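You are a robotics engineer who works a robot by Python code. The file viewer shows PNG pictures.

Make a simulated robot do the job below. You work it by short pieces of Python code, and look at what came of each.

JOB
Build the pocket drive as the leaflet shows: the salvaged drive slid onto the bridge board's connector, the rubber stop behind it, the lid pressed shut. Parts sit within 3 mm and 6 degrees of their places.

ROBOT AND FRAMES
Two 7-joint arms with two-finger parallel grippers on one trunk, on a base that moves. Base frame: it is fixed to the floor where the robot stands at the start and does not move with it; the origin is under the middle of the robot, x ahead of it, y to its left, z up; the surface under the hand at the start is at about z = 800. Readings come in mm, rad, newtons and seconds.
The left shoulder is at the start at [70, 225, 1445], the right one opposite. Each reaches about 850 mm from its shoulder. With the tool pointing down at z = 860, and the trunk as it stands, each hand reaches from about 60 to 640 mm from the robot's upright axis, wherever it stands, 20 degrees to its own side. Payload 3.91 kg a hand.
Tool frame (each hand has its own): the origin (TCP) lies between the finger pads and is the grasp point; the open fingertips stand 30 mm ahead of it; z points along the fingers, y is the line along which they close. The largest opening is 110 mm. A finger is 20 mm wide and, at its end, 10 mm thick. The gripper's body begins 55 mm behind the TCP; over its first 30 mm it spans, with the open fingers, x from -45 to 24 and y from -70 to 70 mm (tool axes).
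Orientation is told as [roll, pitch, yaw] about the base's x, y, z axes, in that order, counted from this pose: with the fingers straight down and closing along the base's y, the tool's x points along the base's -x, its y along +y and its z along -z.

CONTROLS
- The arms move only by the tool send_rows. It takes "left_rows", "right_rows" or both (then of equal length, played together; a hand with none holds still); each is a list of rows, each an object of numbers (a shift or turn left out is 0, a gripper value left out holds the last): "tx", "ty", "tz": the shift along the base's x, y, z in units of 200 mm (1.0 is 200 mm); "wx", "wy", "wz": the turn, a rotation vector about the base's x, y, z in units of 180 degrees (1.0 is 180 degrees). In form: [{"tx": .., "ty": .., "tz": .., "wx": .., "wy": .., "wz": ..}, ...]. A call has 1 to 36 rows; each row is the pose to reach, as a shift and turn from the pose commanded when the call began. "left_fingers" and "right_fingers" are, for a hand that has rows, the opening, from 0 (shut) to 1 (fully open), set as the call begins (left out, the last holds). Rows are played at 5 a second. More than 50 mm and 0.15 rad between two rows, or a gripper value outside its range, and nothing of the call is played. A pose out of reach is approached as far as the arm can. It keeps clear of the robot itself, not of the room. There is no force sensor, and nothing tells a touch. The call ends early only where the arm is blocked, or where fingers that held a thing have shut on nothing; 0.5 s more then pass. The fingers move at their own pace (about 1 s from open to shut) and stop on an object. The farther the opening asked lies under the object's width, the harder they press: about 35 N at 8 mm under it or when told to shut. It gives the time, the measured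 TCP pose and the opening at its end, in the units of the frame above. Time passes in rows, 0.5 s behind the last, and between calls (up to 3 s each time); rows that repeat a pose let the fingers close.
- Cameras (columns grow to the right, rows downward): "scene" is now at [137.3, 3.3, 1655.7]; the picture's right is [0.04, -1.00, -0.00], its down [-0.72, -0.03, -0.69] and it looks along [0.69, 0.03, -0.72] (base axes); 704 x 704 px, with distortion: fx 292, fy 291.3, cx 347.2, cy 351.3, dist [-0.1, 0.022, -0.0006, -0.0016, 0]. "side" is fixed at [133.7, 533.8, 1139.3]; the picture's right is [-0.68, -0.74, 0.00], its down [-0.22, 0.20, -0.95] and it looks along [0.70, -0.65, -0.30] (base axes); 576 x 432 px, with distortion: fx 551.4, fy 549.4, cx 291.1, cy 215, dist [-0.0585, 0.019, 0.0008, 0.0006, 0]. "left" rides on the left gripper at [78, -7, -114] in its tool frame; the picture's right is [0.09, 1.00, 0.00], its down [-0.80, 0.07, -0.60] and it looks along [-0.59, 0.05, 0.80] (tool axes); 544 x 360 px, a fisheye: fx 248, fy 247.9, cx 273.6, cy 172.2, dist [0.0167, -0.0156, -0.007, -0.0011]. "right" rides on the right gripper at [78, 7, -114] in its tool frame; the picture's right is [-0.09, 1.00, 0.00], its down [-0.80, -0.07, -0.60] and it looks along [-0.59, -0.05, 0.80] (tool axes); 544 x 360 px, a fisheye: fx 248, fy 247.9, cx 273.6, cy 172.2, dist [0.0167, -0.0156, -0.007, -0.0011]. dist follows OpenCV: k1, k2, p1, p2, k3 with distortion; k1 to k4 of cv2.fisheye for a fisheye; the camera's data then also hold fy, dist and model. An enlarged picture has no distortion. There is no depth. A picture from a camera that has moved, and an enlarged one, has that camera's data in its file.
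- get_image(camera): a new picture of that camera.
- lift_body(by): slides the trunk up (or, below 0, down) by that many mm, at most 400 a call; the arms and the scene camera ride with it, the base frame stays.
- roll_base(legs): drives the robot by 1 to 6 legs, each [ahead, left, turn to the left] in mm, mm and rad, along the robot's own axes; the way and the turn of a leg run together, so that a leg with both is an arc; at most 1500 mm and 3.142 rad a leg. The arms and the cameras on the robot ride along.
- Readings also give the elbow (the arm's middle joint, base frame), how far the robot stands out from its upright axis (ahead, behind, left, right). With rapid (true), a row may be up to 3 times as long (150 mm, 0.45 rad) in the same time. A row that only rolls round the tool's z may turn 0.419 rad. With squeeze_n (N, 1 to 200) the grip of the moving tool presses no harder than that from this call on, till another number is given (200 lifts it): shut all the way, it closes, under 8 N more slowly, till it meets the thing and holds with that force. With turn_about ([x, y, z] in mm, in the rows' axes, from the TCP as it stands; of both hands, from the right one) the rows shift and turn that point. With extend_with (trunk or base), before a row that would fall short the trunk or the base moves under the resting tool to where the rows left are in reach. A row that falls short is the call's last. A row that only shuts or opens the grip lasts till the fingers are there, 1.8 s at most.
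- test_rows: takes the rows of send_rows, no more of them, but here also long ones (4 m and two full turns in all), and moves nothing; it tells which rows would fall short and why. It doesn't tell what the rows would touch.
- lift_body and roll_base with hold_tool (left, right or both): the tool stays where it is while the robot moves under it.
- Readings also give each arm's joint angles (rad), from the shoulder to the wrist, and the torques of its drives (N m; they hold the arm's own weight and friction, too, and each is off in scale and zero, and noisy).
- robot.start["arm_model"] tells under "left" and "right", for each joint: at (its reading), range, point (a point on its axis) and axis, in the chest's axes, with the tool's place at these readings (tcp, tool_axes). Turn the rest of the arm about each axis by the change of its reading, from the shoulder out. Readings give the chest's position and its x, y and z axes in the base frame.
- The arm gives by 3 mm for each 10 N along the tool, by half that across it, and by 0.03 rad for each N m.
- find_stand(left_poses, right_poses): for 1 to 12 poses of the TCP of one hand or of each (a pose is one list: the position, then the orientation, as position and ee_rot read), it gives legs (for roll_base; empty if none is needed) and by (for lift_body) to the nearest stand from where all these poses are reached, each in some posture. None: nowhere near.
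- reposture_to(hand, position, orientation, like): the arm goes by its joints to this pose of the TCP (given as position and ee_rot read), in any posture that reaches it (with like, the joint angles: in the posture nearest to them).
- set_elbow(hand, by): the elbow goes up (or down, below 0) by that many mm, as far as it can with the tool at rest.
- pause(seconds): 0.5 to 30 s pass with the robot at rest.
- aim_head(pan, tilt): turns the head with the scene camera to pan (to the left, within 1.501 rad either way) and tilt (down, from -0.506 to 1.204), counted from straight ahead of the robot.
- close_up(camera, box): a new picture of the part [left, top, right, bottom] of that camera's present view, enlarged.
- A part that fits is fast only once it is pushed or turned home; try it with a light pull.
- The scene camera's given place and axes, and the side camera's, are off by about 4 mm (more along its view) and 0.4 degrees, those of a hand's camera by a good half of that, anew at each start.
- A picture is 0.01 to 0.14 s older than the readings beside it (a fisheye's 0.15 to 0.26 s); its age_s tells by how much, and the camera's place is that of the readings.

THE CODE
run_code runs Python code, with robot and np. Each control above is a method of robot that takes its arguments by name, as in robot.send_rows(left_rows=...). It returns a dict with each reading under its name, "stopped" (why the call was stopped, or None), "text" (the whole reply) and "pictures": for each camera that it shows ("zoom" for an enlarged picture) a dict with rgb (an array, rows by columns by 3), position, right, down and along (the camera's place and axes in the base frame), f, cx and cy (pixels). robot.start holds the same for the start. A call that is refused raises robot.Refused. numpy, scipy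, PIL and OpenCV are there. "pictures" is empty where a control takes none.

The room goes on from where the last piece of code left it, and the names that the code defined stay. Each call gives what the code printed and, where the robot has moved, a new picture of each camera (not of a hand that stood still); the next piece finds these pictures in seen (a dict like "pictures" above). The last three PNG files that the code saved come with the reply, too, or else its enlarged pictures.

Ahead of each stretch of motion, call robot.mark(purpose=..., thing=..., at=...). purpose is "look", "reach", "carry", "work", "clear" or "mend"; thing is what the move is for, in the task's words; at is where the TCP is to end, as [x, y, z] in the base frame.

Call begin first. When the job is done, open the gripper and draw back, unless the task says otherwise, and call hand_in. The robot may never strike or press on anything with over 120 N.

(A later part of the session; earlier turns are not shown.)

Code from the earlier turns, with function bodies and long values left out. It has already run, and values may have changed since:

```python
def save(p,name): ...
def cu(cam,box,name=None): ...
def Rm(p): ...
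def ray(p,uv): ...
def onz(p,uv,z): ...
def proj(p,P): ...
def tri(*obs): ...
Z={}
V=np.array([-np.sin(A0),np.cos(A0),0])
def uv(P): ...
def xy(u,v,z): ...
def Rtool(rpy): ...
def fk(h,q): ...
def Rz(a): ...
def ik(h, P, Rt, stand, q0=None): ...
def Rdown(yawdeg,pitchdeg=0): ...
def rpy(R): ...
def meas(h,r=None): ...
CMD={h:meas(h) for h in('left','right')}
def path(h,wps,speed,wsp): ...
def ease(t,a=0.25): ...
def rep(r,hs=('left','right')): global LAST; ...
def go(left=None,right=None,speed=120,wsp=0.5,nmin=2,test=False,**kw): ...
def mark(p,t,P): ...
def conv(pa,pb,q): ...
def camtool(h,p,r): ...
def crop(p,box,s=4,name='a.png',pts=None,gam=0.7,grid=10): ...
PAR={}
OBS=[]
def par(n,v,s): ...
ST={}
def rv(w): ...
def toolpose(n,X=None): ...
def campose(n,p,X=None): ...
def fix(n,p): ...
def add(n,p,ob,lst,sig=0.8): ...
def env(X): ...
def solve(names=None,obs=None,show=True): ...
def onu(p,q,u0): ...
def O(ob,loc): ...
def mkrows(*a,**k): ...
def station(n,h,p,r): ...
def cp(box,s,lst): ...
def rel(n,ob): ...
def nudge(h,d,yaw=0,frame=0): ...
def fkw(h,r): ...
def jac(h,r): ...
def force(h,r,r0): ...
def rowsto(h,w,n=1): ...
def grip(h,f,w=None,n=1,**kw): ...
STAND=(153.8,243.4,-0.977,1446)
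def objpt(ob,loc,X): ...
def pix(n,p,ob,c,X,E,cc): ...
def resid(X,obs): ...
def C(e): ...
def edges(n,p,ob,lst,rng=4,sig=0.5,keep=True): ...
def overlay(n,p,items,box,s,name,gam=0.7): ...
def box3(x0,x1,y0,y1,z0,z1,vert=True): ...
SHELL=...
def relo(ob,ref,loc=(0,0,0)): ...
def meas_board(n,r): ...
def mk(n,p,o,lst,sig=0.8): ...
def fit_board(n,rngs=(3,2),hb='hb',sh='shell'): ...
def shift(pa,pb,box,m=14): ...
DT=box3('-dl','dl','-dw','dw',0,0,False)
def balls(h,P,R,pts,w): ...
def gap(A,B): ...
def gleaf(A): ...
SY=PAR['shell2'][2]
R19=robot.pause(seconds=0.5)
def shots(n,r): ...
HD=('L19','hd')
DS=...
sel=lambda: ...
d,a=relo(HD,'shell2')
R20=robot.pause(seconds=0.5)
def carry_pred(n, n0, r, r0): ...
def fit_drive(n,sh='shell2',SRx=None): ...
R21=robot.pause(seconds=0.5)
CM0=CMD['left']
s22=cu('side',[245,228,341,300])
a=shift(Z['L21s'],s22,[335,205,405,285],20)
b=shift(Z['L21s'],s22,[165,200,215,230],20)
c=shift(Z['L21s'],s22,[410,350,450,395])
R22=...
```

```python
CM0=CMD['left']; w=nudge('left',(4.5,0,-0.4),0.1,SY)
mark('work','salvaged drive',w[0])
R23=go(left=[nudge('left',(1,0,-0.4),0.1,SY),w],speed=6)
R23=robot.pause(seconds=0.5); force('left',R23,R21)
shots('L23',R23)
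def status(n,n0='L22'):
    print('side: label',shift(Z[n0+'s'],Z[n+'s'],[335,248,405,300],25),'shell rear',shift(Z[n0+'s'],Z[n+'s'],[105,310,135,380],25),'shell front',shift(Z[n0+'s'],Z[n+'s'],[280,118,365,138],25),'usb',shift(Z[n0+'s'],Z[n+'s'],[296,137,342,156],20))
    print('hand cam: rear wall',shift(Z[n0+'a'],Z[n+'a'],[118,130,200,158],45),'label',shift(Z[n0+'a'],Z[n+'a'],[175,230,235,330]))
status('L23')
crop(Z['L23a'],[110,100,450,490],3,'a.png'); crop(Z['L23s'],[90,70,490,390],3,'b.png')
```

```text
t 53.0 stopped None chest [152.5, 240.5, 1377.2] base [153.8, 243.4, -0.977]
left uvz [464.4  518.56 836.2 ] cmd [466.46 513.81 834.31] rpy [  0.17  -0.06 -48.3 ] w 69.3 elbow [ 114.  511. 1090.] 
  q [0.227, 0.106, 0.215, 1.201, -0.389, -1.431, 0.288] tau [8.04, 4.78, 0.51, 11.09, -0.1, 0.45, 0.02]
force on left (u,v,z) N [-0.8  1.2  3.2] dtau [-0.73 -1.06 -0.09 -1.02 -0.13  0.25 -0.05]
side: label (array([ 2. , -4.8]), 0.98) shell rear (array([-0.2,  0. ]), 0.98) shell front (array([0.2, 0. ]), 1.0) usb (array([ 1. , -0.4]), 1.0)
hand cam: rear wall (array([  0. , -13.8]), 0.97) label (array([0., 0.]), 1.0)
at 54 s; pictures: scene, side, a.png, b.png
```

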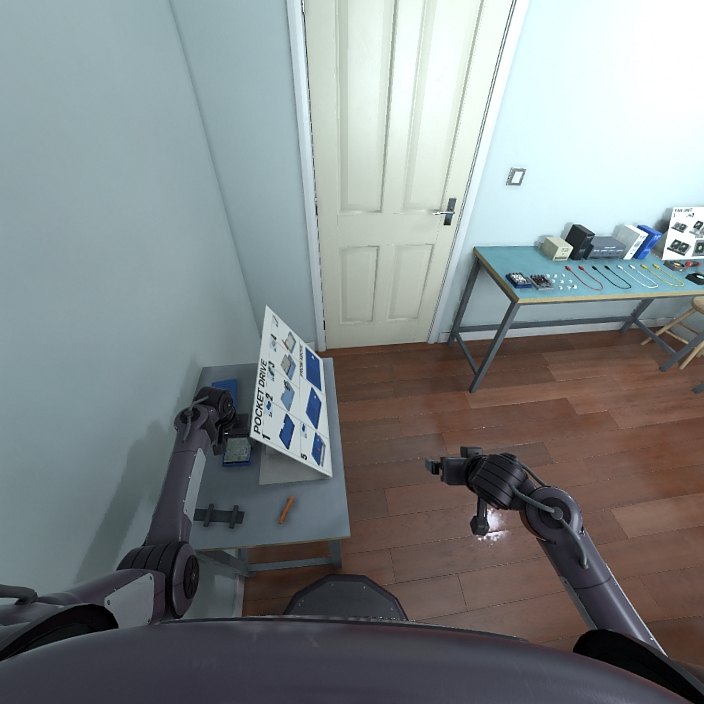

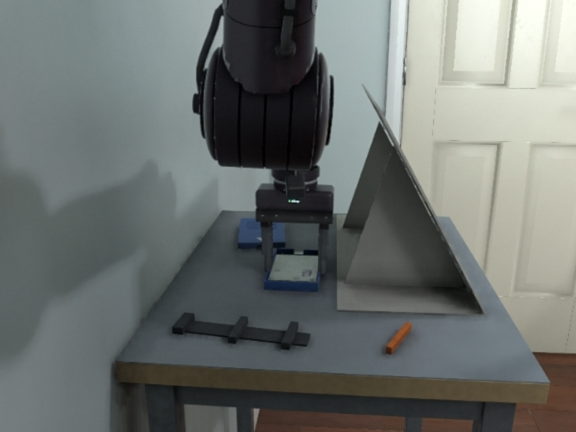

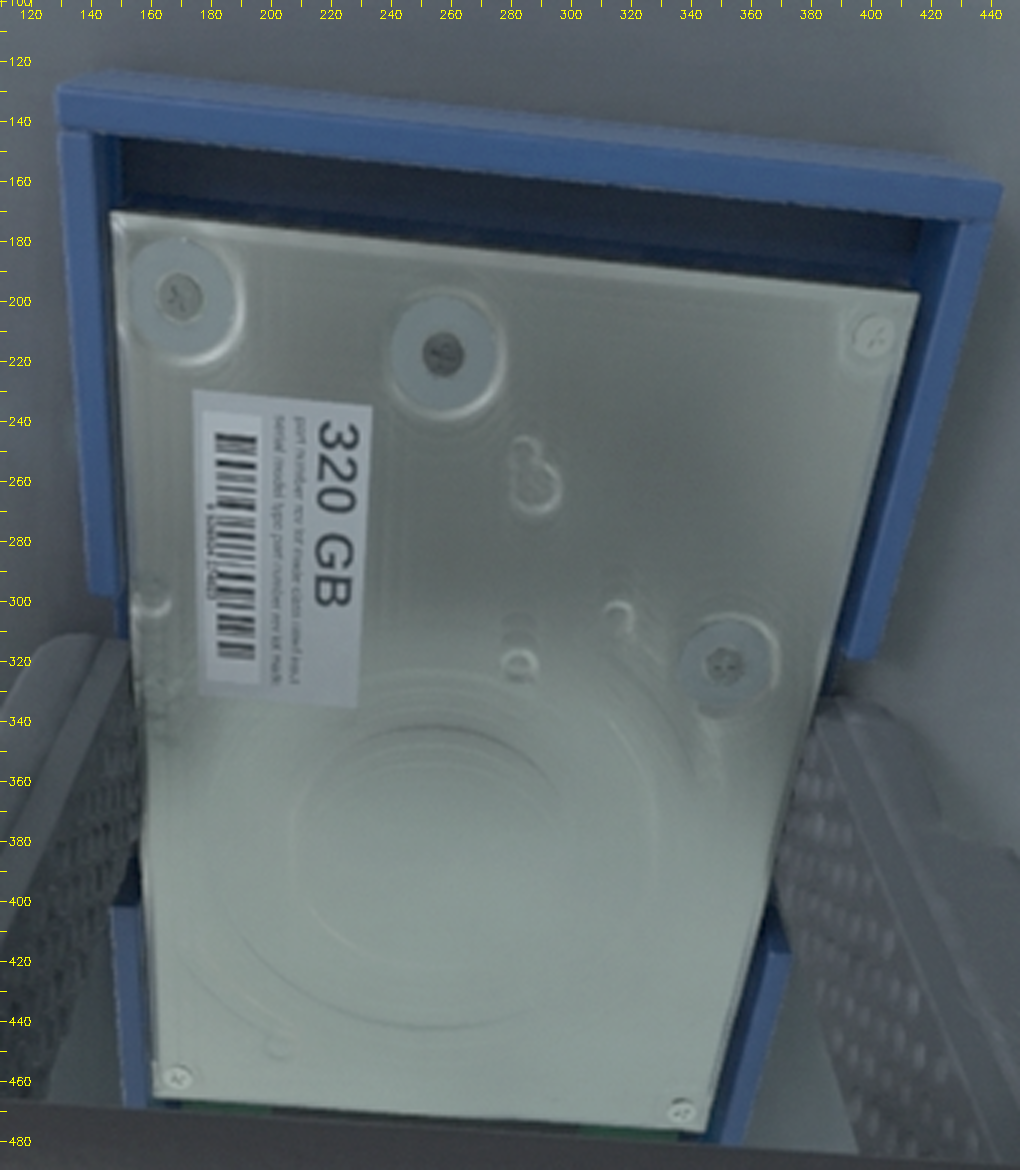

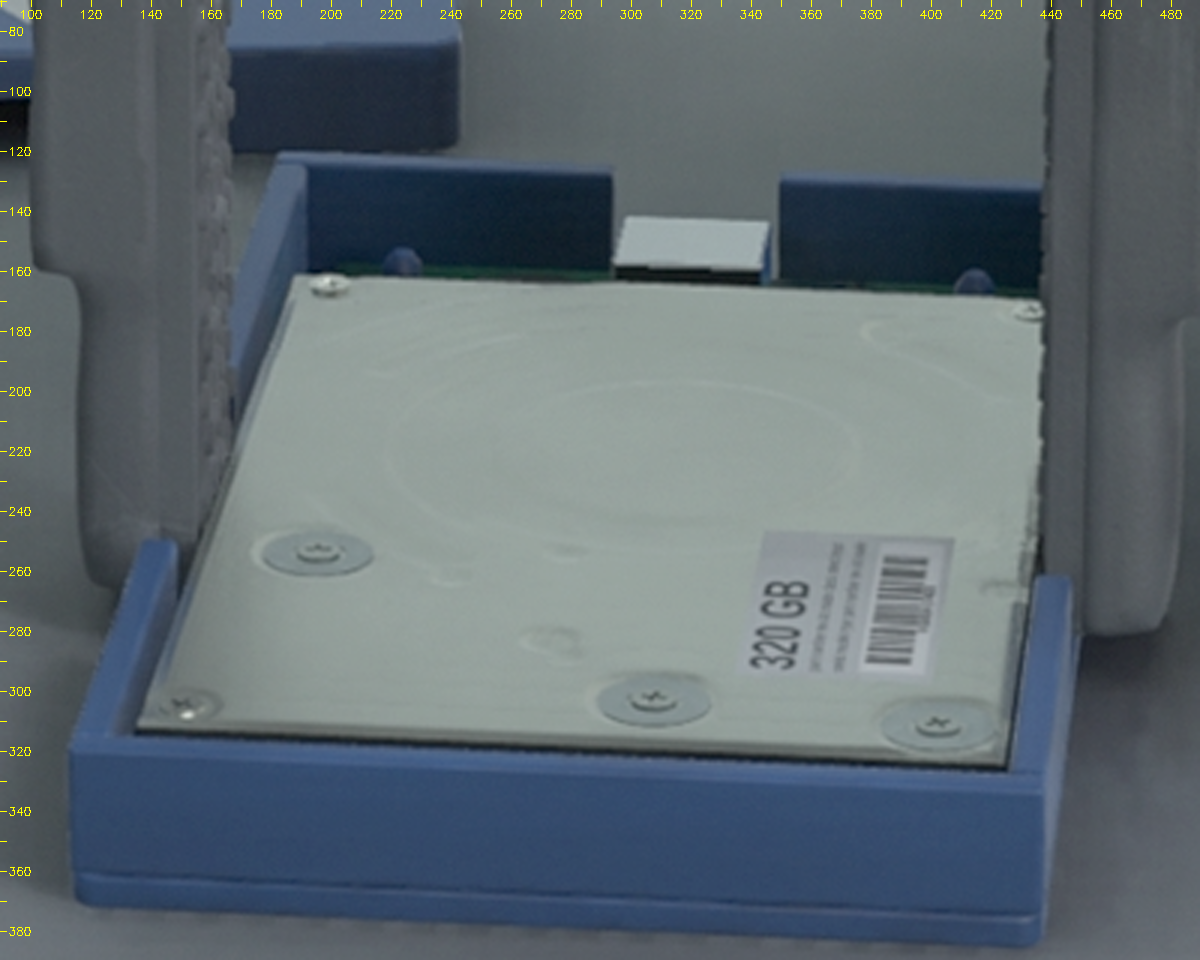

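```python
R24=go(left=[nudge('left',(4.2,0,-1.0),0,SY)],speed=5)
R24=robot.pause(seconds=0.5); force('left',R24,R21)
shots('L24',R24); status('L24')
crop(Z['L24a'],[110,100,450,490],2,'a.png'); crop(Z['L24s'],[90,70,490,390],3,'b.png')
```

```text
t 54.6 stopped None chest [152.0, 242.2, 1377.3] base [153.8, 243.4, -0.977]
left uvz [469.07 517.16 834.9 ] cmd [470.66 513.76 833.31] rpy [  0.11  -0.06 -48.47] w 69.3 elbow [ 117.  516. 1091.] 
  q [0.241, 0.11, 0.211, 1.18, -0.386, -1.426, 0.286] tau [8.75, 5.69, 0.75, 9.76, 0.05, 1.23, 0.1]
force on left (u,v,z) N [-5.7 -0.6  8.3] dtau [ 0.16  0.28  0.29 -2.11  0.1   1.13 -0.06]
side: label (array([  3.8, -10.4]), 0.96) shell rear (array([ 2., -2.]), 0.96) shell front (array([ 1.6, -1.6]), 1.0) usb (array([ 2.4, -2.2]), 1.0)
hand cam: rear wall (array([ -1.4, -24.2]), 0.95) label (array([0., 0.]), 1.0)
at 55 s; pictures: scene, side, a.png, b.png
```

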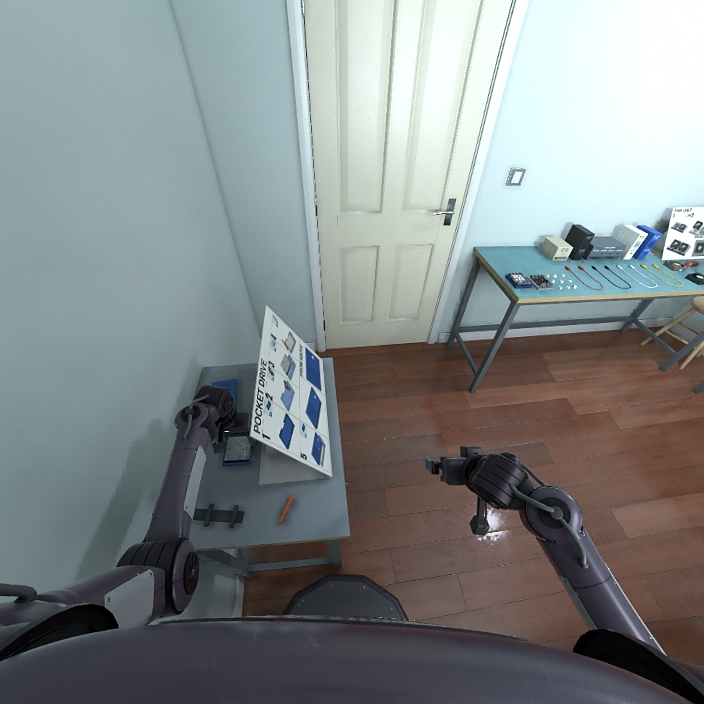

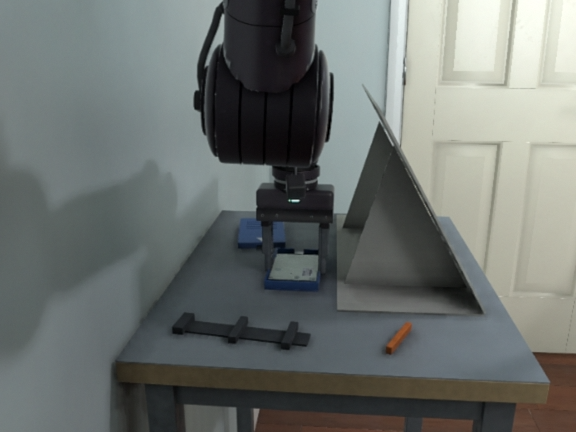

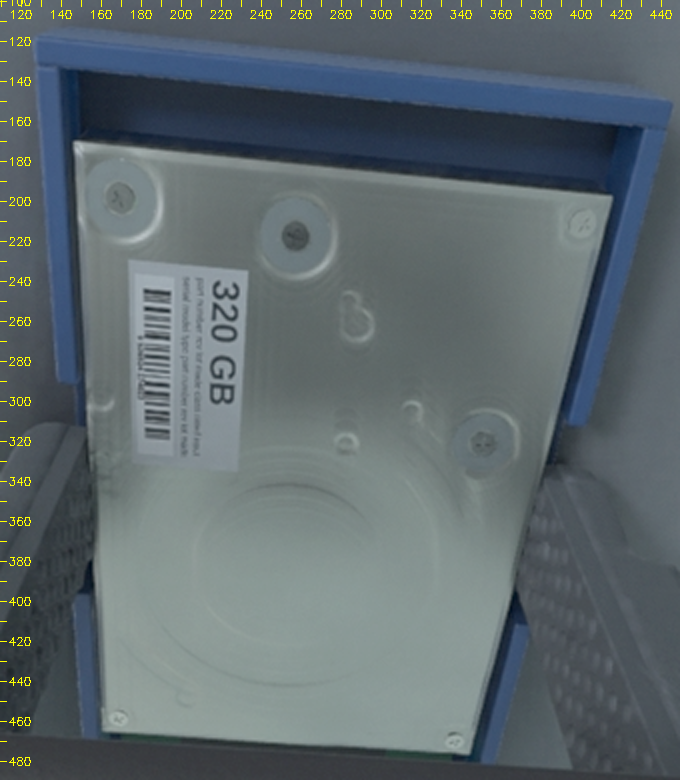

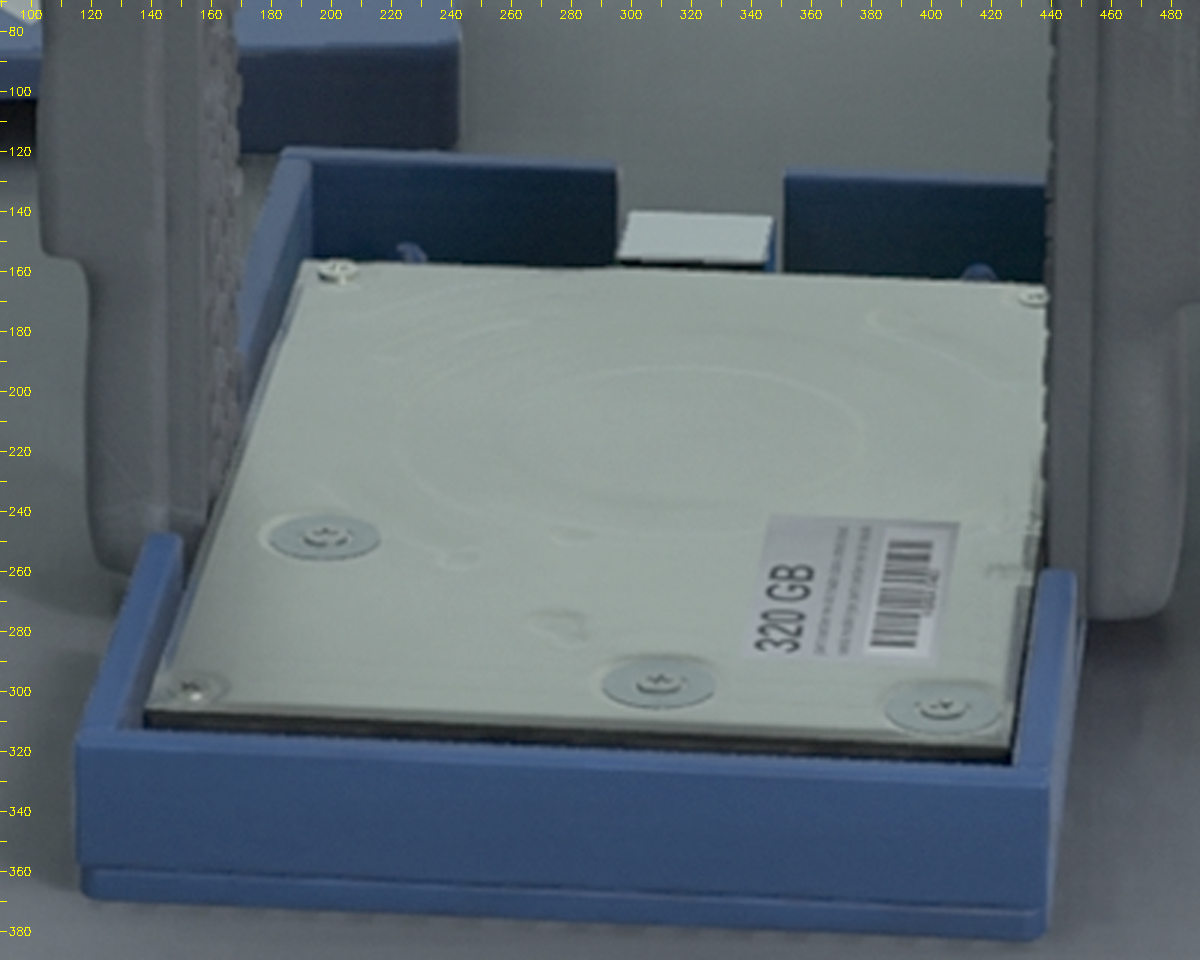

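```python
R25=go(left=[nudge('left',(-0.3,0,-5),0,SY),nudge('left',(2.2,0,-7),0,SY)],speed=7)
R25=robot.pause(seconds=0.5); force('left',R25,R21)
shots('L25',R25); status('L25')
crop(Z['L25a'],[110,100,450,490],2,'a.png'); crop(Z['L25s'],[90,70,490,390],3,'b.png')
```

```text
t 56.6 stopped None chest [148.3, 245.0, 1376.2] base [153.7, 243.5, -0.977]
left uvz [469.37 516.89 834.1 ] cmd [472.86 513.73 826.31] rpy [ -0.06   0.06 -48.41] w 69.3 elbow [ 122.  513. 1095.] 
  q [0.258, 0.115, 0.208, 1.152, -0.382, -1.421, 0.283] tau [6.24, 3.34, -0.42, 4.14, 0.48, 3.53, 0.11]
force on left (u,v,z) N [-15.    1.4  27.4] dtau [-2.   -2.3  -0.19 -7.13  0.19  3.17 -0.06]
side: label (array([  4. , -11.8]), 0.96) shell rear (array([ 2., -2.]), 0.97) shell front (array([ 1.6, -1.6]), 0.99) usb (array([ 3.8, -2. ]), 1.0)
hand cam: rear wall (array([ -1.8, -29. ]), 0.94) label (array([ 0. , -0.2]), 0.99)
at 57 s; pictures: scene, side, a.png, b.png
```

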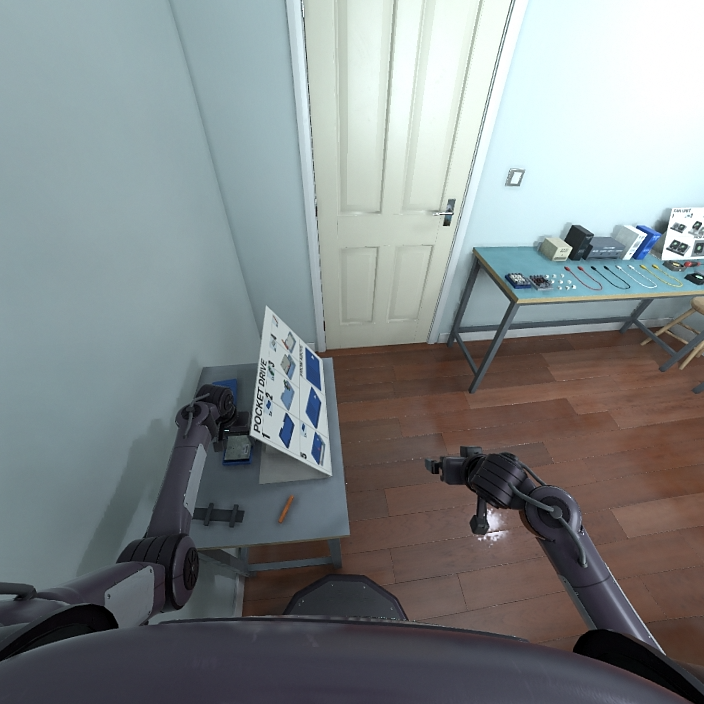

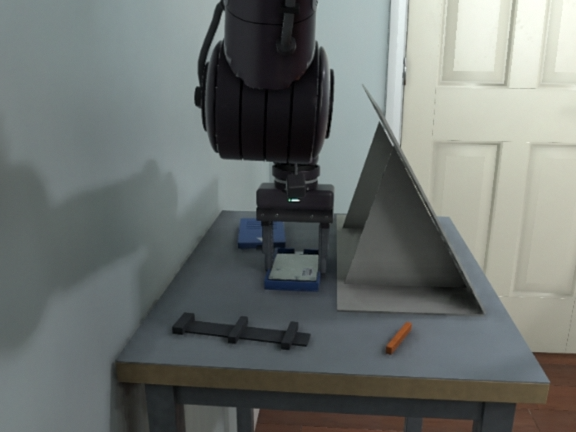

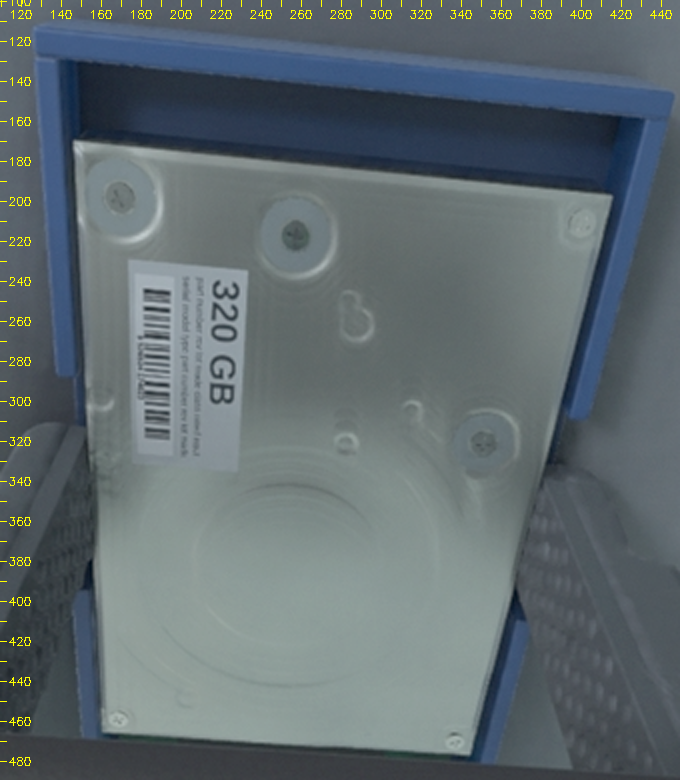

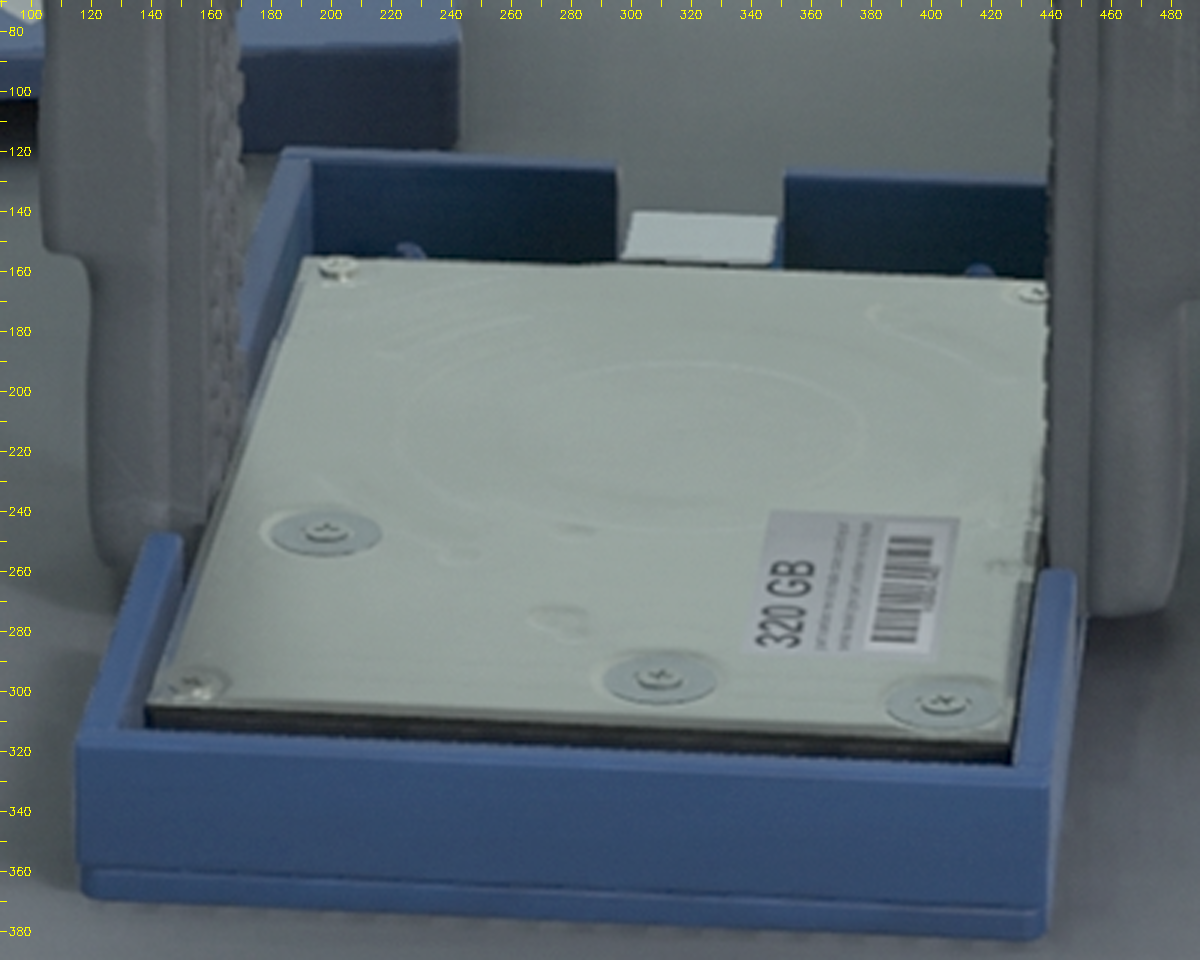

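```python
R26=go(left=[nudge('left',(-2.3,0,7),0,SY),nudge('left',(-6,0,7),0,SY)],speed=8)
R26=robot.pause(seconds=0.5); force('left',R26,R21)
shots('L26',R26); status('L26'); print('since the push'); print('label',shift(Z['L25s'],Z['L26s'],[340,238,410,290]),'shell',shift(Z['L25s'],Z['L26s'],[105,310,135,380]),'usb',shift(Z['L25s'],Z['L26s'],[298,134,346,152]))
crop(Z['L26a'],[110,100,450,490],2,'a.png'); crop(Z['L26s'],[90,70,490,390],3,'b.png')
```

```text
t 58.7 stopped None chest [153.1, 239.3, 1377.1] base [153.9, 243.3, -0.977]
left uvz [468.74 516.65 834.5 ] cmd [466.86 513.81 833.31] rpy [ -0.11   0.23 -48.7 ] w 69.3 elbow [ 118.  511. 1094.] 
  q [0.237, 0.108, 0.213, 1.189, -0.387, -1.431, 0.283] tau [6.69, 4.41, 0.83, 9.33, -0.34, -0.36, 0.08]
force on left (u,v,z) N [ 2.3 -0.3  3.8] dtau [-2.24 -0.52 -0.11 -2.75  0.07 -0.56  0.06]
side: label (array([ 4.8, -9.6]), 0.97) shell rear (array([ 2.4, -1.2]), 0.97) shell front (array([ 3.8, -1. ]), 1.0) usb (array([ 5.2, -0.6]), 1.0)
hand cam: rear wall (array([ -1.4, -24.6]), 0.95) label (array([-0.2, -0.2]), 0.98)
since the push
label (array([0.8, 2.4]), 0.99) shell (array([0.4, 0.8]), 0.98) usb (array([1.4, 1.4]), 1.0)
at 59 s; pictures: scene, side, a.png, b.png
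```

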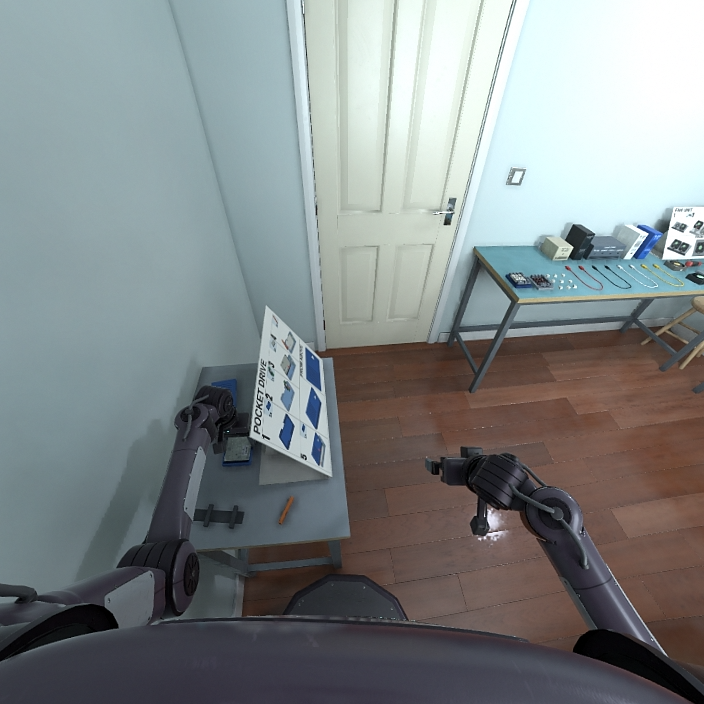

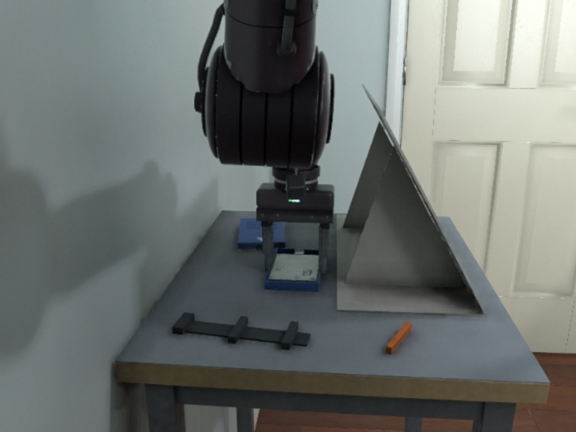

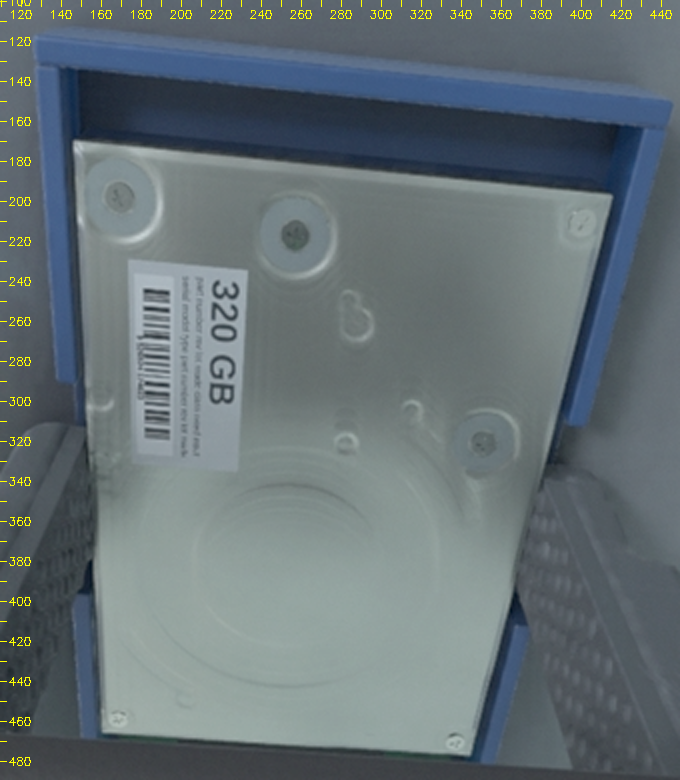

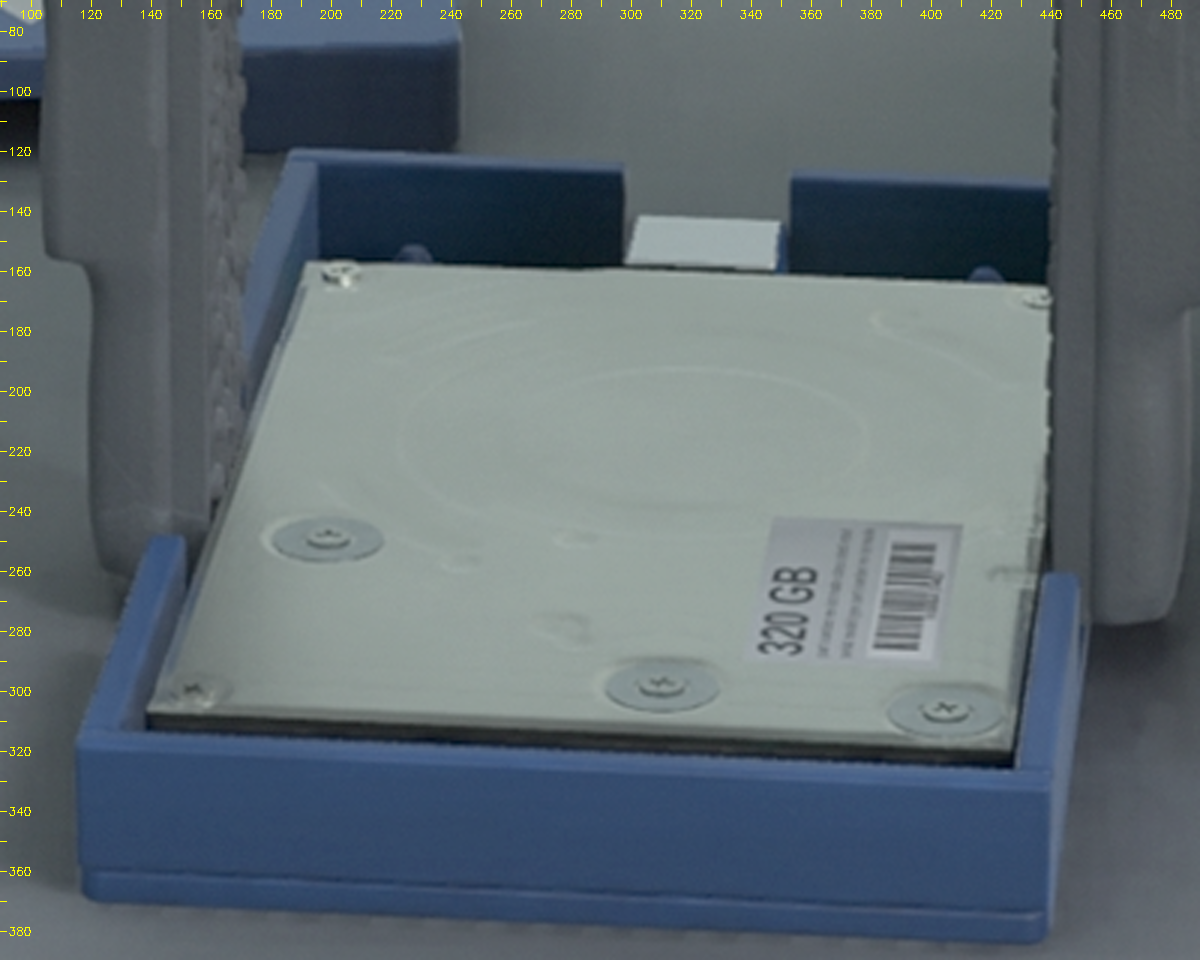

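```python
R27=go(left=[nudge('left',(2.6,0,0.6),0.1,SY)],speed=7)
P,R=CMD['left']; mark('clear','salvaged drive',P+[0,0,28])
grip('left',0.72,nudge('left',(0,0,0.6),0,SY),n=2)
R28=go(left=[nudge('left',(-1,0,14),0,SY),nudge('left',(-8,0,30),0,SY)],speed=45)
R28=robot.pause(seconds=0.5)
shots('L28',R28)
crop(Z['L28a'],[110,100,450,490],3,'a.png'); crop(Z['L28s'],[90,70,490,390],3,'b.png')
Z['h28']=cu('scene',[215,420,332,537],'c.png'); Z['s28_top']=cu('side',[330,60,426,132])
```

```text
t 59.7 stopped None chest [151.5, 240.3, 1376.6] base [153.8, 243.4, -0.977]
left uvz [468.38 516.7  834.5 ] cmd [469.46 513.77 833.91] rpy [  0.11   0.06 -48.59] w 69.3 elbow [ 116.  513. 1094.] 
  q [0.241, 0.108, 0.213, 1.183, -0.387, -1.431, 0.283] tau [7.95, 6.17, 1.15, 8.82, 0.09, 0.07, 0.06]
t 60.7 stopped None chest [151.9, 240.4, 1376.6] base [153.8, 243.4, -0.977]
left uvz [467.87 517.03 832.7 ] cmd [469.46 513.77 834.51] rpy [  0.    -0.06 -48.13] w 79.3 elbow [ 115.  513. 1091.] 
  q [0.237, 0.11, 0.211, 1.183, -0.382, -1.424, 0.286] tau [8.71, 5.69, 1.03, 10.44, 0.05, 0.04, 0.04]
t 61.8 stopped None chest [151.9, 240.3, 1376.6] base [153.8, 243.4, -0.977]
left uvz [459.86 517.28 863.8 ] cmd [461.46 513.87 864.51] rpy [  0.    -0.17 -48.13] w 79.3 elbow [ 102.  505. 1087.] 
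  q [0.201, 0.073, 0.262, 1.323, -0.414, -1.527, 0.281] tau [7.96, 4.84, 0.68, 10.53, -0.06, -0.06, 0.09]
at 62 s; pictures: scene, left, side, a.png, b.png, c.png
```

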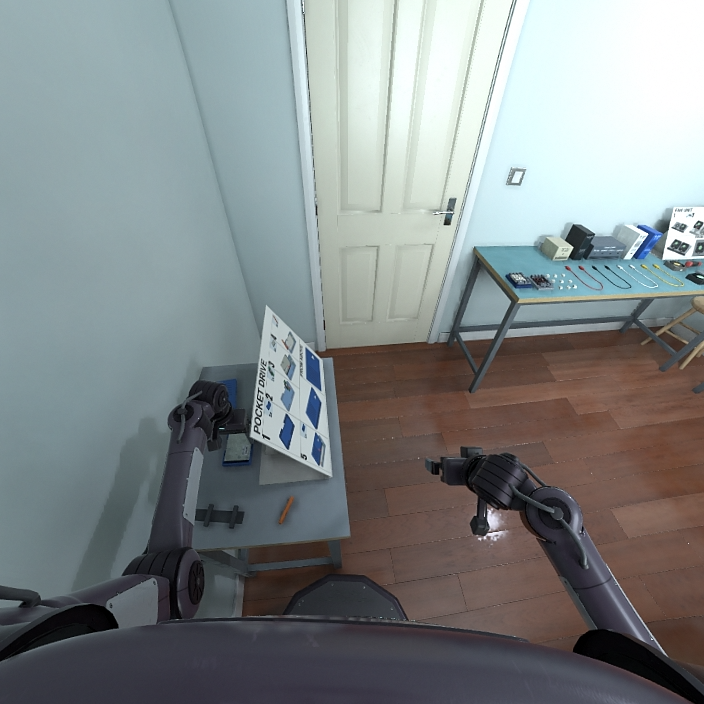

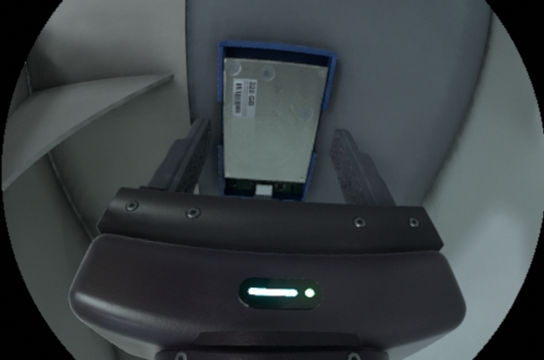

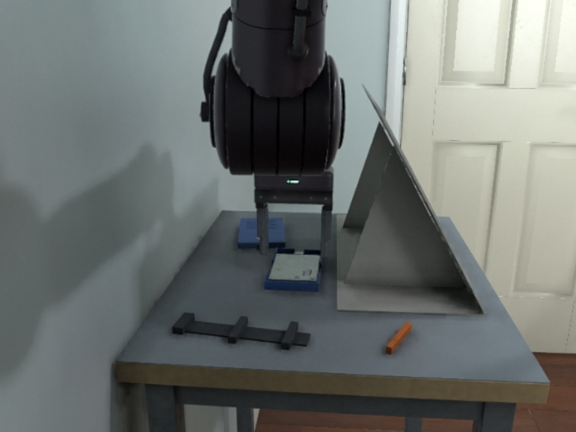

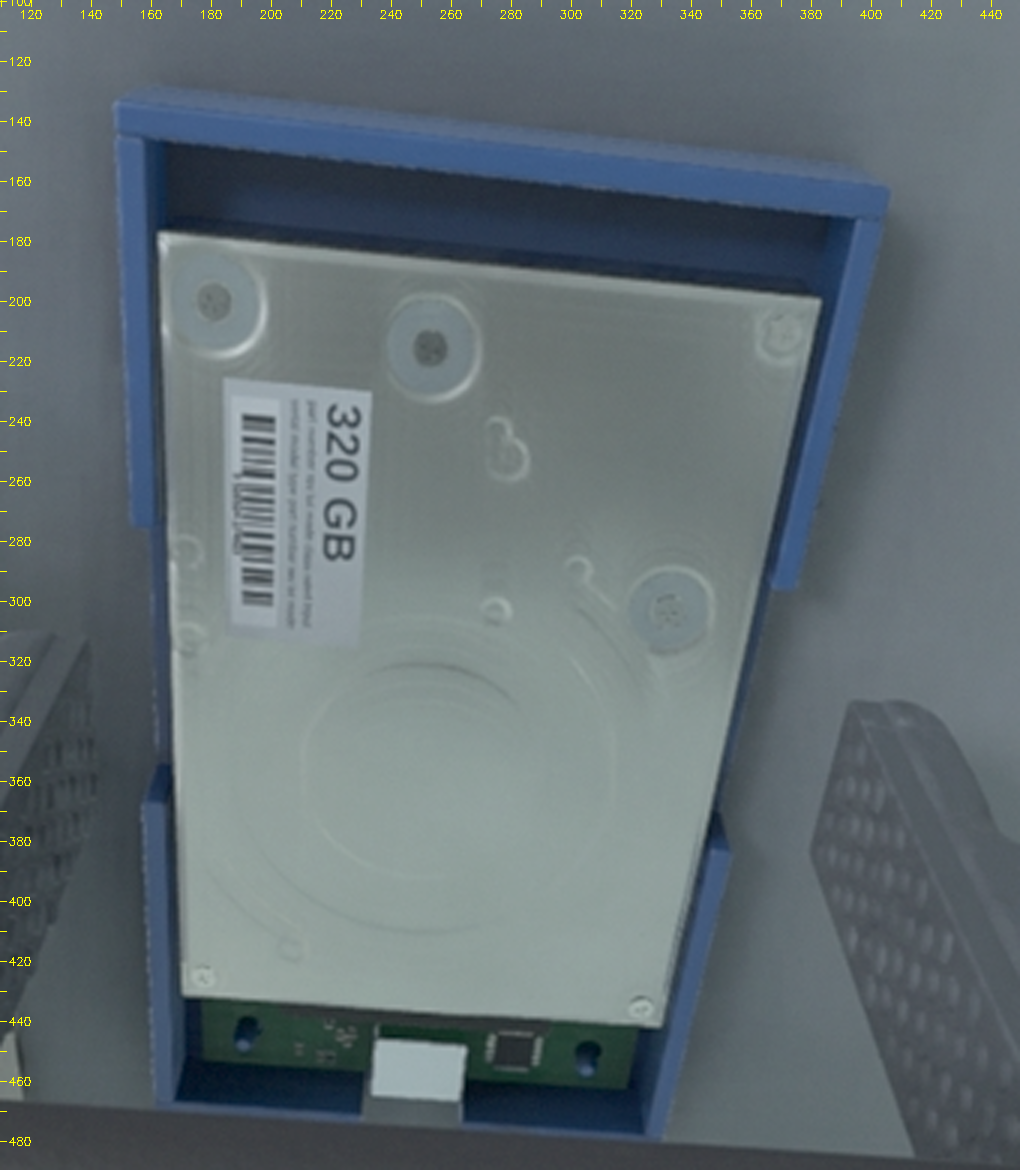

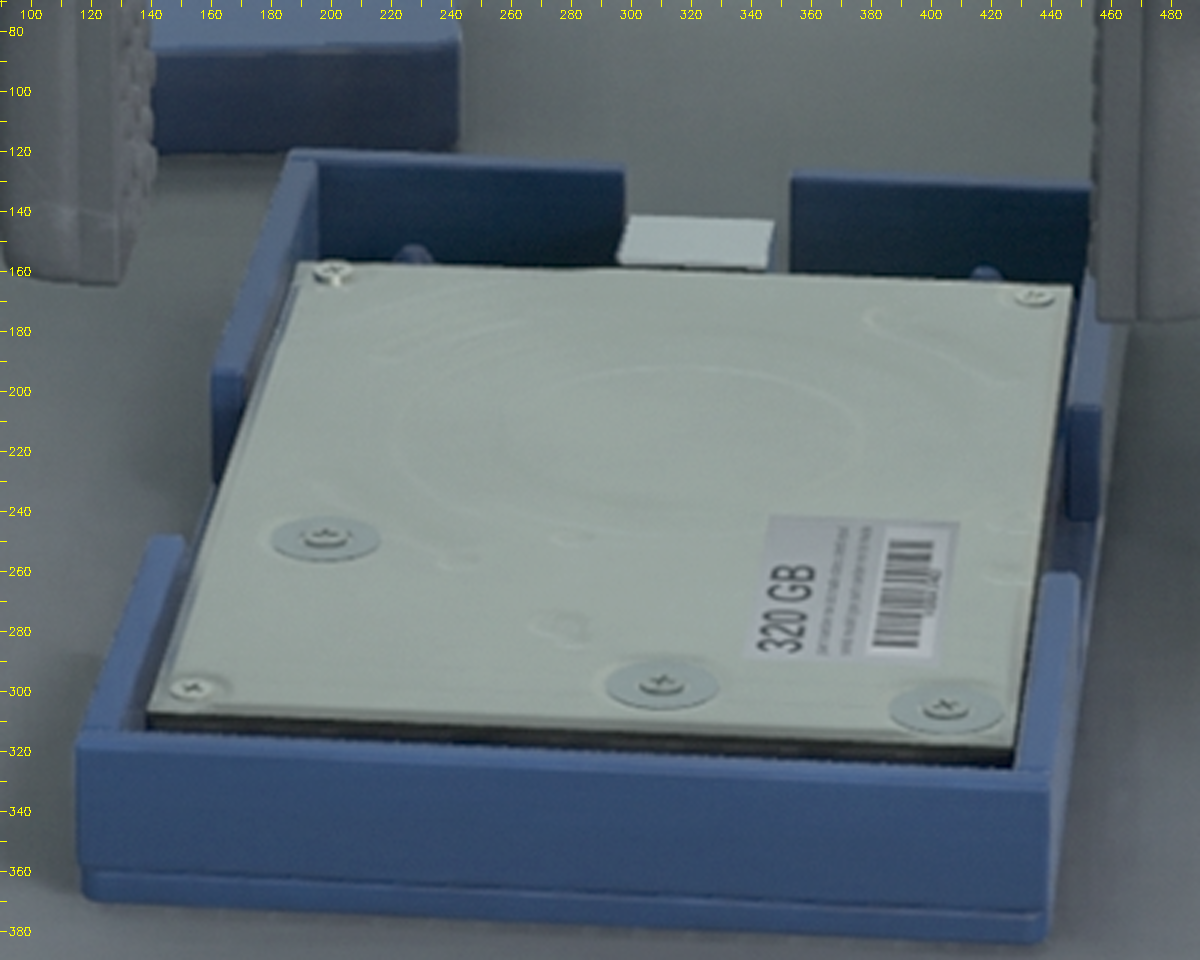

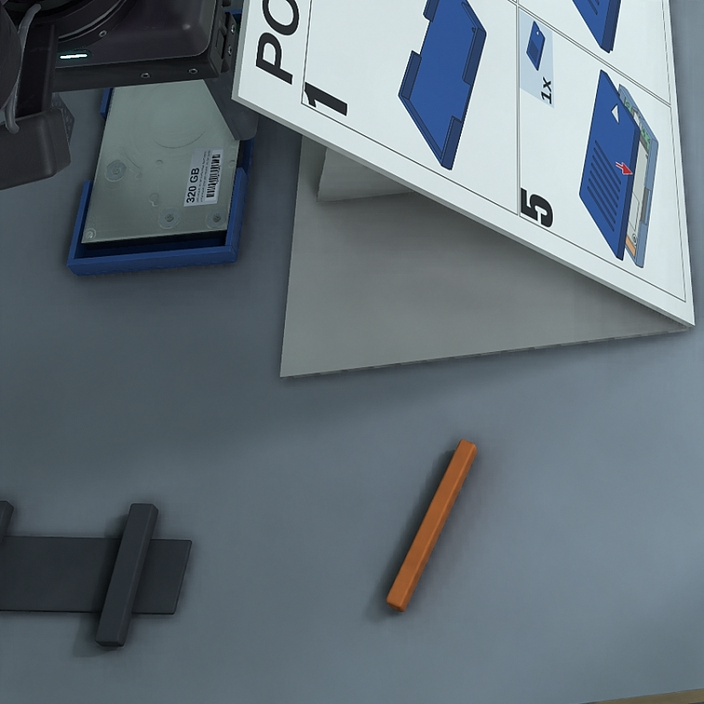

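```python
par('shell3',PAR['shell2'],5); par('drive3',[*O('shell2',(62,0,11.7)),SY],[3,3,.6,3]); par('bx3',121,2); par('by3',0,1); par('st_H28',np.zeros(6),[3,3,1.5,3,3,3])
n0=len(OBS)
add('L28',Z['L28a'],'shell3',cp([110,100],3,[('0,-Wh,H',(114,100)),('0,Wh,H',(892,187)),('n1,-Wh,H',(133,525)),('n1,Wh,H',(796,591)),('n2,-Wh,H',(143,799)),('n2,Wh,H',(731,850)),('L,-g,H',(360,1121)),('L-t,-g,H',(361,1114))][:6]),0.7)
add('L28',Z['L28a'],'shell3',cp([110,100],3,[('bx3+u1,by3-uw,fl+bt+uh',(374,1038)),('bx3+u1,by3+uw,fl+bt+uh',(467,1043)),('bx3+u2,by3-uw,fl+bt+uh',(371,1096)),('bx3+u2,by3+uw,fl+bt+uh',(462,1101))]),0.7)
add('side',Z['L28s'],'shell3',cp([90,70],3,[('0,Wh,H',(75,741)),('0,-Wh,H',(1052,786)),('L,Wh,H',(289,148)),('n2,Wh,H',(211,371)),('n2,-Wh,H',(1102,406)),('L-t,g,H',(626,171)),('L-t,-g,H',(791,178))]),0.8)
add('L28',Z['L28a'],'drive3',cp([110,100],3,[('-dl,-dw,0',(157,230)),('-dl,dw,0',(822,297)),('dl,dw,0',(660,1026)),('dl,-dw,0',(182,996))]),0.5)
add('side',Z['L28s'],'drive3',cp([90,70],3,[('dl,dw,0',(300,261)),('dl,-dw,0',(1072,286)),('-dl,dw,0',(148,711)),('-dl,-dw,0',(1014,748))]),0.7)
add('H28',Z['h28'],'shell3',[('0,Wh,H',(66.5,264)),('0,-Wh,H',(237,252))],1); add('H28',Z['h28'],'stop',[('sl,sw,sh',(461,438)),('sl,-sw,sh',(478,443)),('-sl,sw,sh',(386,601)),('-sl,-sw,sh',(403,607))],1)
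solve(['st_L28','shell3','drive3','bx3','by3','st_H28'],OBS[n0:])
d,a=relo('drive3','shell3'); E=env(PAR); print('gap',E['tr'],d[0]-E['DL'],'front',d[0]+E['DL'],'pcb edge',E['bx3']+E['b1'])
hf=fix('H28',Z['h28']); crop(Z['s28_top'],[160,110,280,230],5,'a.png')
print('sheet foot',uv(onz(hf,(695,323),805)),'plate corner',uv(onz(hf,(280,376),805)))
X,e=tri((hf,(232,98)),(fix('side',Z['s28_top']),(197,146))); print('sheet top',uv(X),e)
```

```text
rms 0.9898138685889663
 big H28 shell3 0,-Wh,H [-5.19 -1.81]
st_L28 [ 1.4   3.84  1.66  0.21 -0.29  7.05] +-[0.19 0.19 0.24 1.45 1.45 1.5 ]; shell3 [654.79  48.22 -48.8 ] +-[0.16 0.15 0.07]; drive3 [694.53   2.8  813.61 -48.43] +-[0.19 0.18 0.15 0.08]; bx3 [120.68] +-[0.29]; by3 [0.42] +-[0.22]; st_H28 [-0.3   2.22  0.37  0.69 -0.69  0.29] +-[1.72 1.95 1.32 2.44 2.06 1.84]
drive3 in shell3 [60.35 -0.02 11.37] [0.   0.   0.37]
gap 2.8727105100487313 10.878337355108158 front 109.81714439818026 pcb edge 109.96553731718356
sheet foot [349.98 262.37 805.  ] plate corner [346.62 453.22 805.  ]
sheet top [ 336.69  419.01 1088.14] [12.81, 12.81]
at 62 s; pictures: a.png
```

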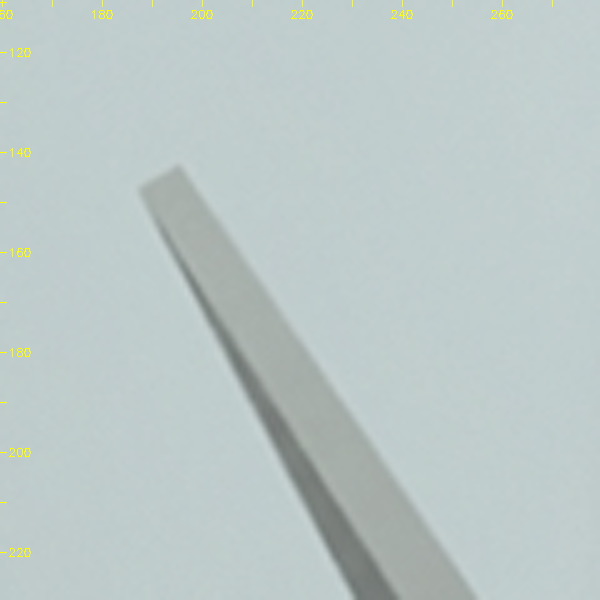

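```python
TY=PAR['stop'][2]; PT=O('stop',(-12,0,9-4.3+30)); RT=Rdown(TY); print(uv(PT),TY)
wpT=[(xy(330,512,876),Rdown(-53)),(xy(266,465,874),Rdown(-64)),(xy(262,405,864),Rdown(TY+1)),(PT+[0,0,12]-1*V,RT)]
def checkpath(h,wp,stand,q,w,n=11):
    T,fp,fr=path(h,wp,100,.5); q=np.array(q)
    for s in np.linspace(0,1,n):
        P,R=fp(s),fr(s).as_matrix(); q,e,pts=ik(h,P,R,stand,q); B=balls(h,P,R,pts,w); print(uv(P).round(),q,round(e,1),'leaf',gleaf(B),'wall',round(699-max(b[0]@V+b[1] for b in B)),'elbow',uv(pts[3]).round())
STAND=STAND[:3]+(1377,)
checkpath('left',wpT,STAND,R28['left_joint angles'],30)
go(left=wpT+[(PT,RT)],test=True)
```

```text
[266.71 385.18 836.94] -73.74873087163736
[461. 514. 865.] [ 0.2   0.07  0.25  1.33 -0.41 -1.54  0.28] 0.0 leaf (39, 'body') wall 101 elbow [ 108.  503. 1086.]
[428. 522. 869.] [ 0.09  0.03  0.3   1.47 -0.45 -1.57  0.26] 0.0 leaf (42, 'body') wall 94 elbow [  75.  498. 1078.]
[397. 525. 872.] [-0.   -0.01  0.34  1.59 -0.48 -1.59  0.24] 0.0 leaf (55, 'body') wall 91 elbow [  45.  490. 1074.]
[367. 524. 875.] [-0.09 -0.05  0.36  1.7  -0.51 -1.6   0.22] 0.0 leaf (55, 'j6') wall 92 elbow [  16.  483. 1074.]
[340. 517. 876.] [-0.18 -0.08  0.35  1.79 -0.53 -1.6   0.22] 0.0 leaf (48, 'j6') wall 98 elbow [ -10.  477. 1076.]
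[316. 504. 876.] [-0.26 -0.1   0.32  1.86 -0.55 -1.59  0.22] 0.0 leaf (39, 'j6') wall 107 elbow [ -34.  475. 1080.]
[290. 486. 875.] [-0.35 -0.1   0.26  1.93 -0.58 -1.57  0.23] 0.0 leaf (34, 'j6') wall 119 elbow [ -60.  479. 1086.]
[267. 467. 874.] [-0.43 -0.07  0.19  1.97 -0.59 -1.54  0.26] 0.0 leaf (35, 'j6') wall 132 elbow [ -81.  489. 1093.]
[259. 440. 871.] [-0.45 -0.01  0.08  1.98 -0.59 -1.53  0.3 ] 0.0 leaf (31, 'j6') wall 135 elbow [ -84.  504. 1095.]
[262. 408. 865.] [-0.4   0.05 -0.05  1.93 -0.57 -1.52  0.35] 0.0 leaf (23, 'j6') wall 121 elbow [ -70.  518. 1091.]
[267. 384. 849.] [-0.34  0.1  -0.16  1.85 -0.53 -1.49  0.4 ] 0.0 leaf (19, 'j6') wall 110 elbow [ -51.  529. 1086.]
every row is in reach
at 62 s; pictures: scene, side
```

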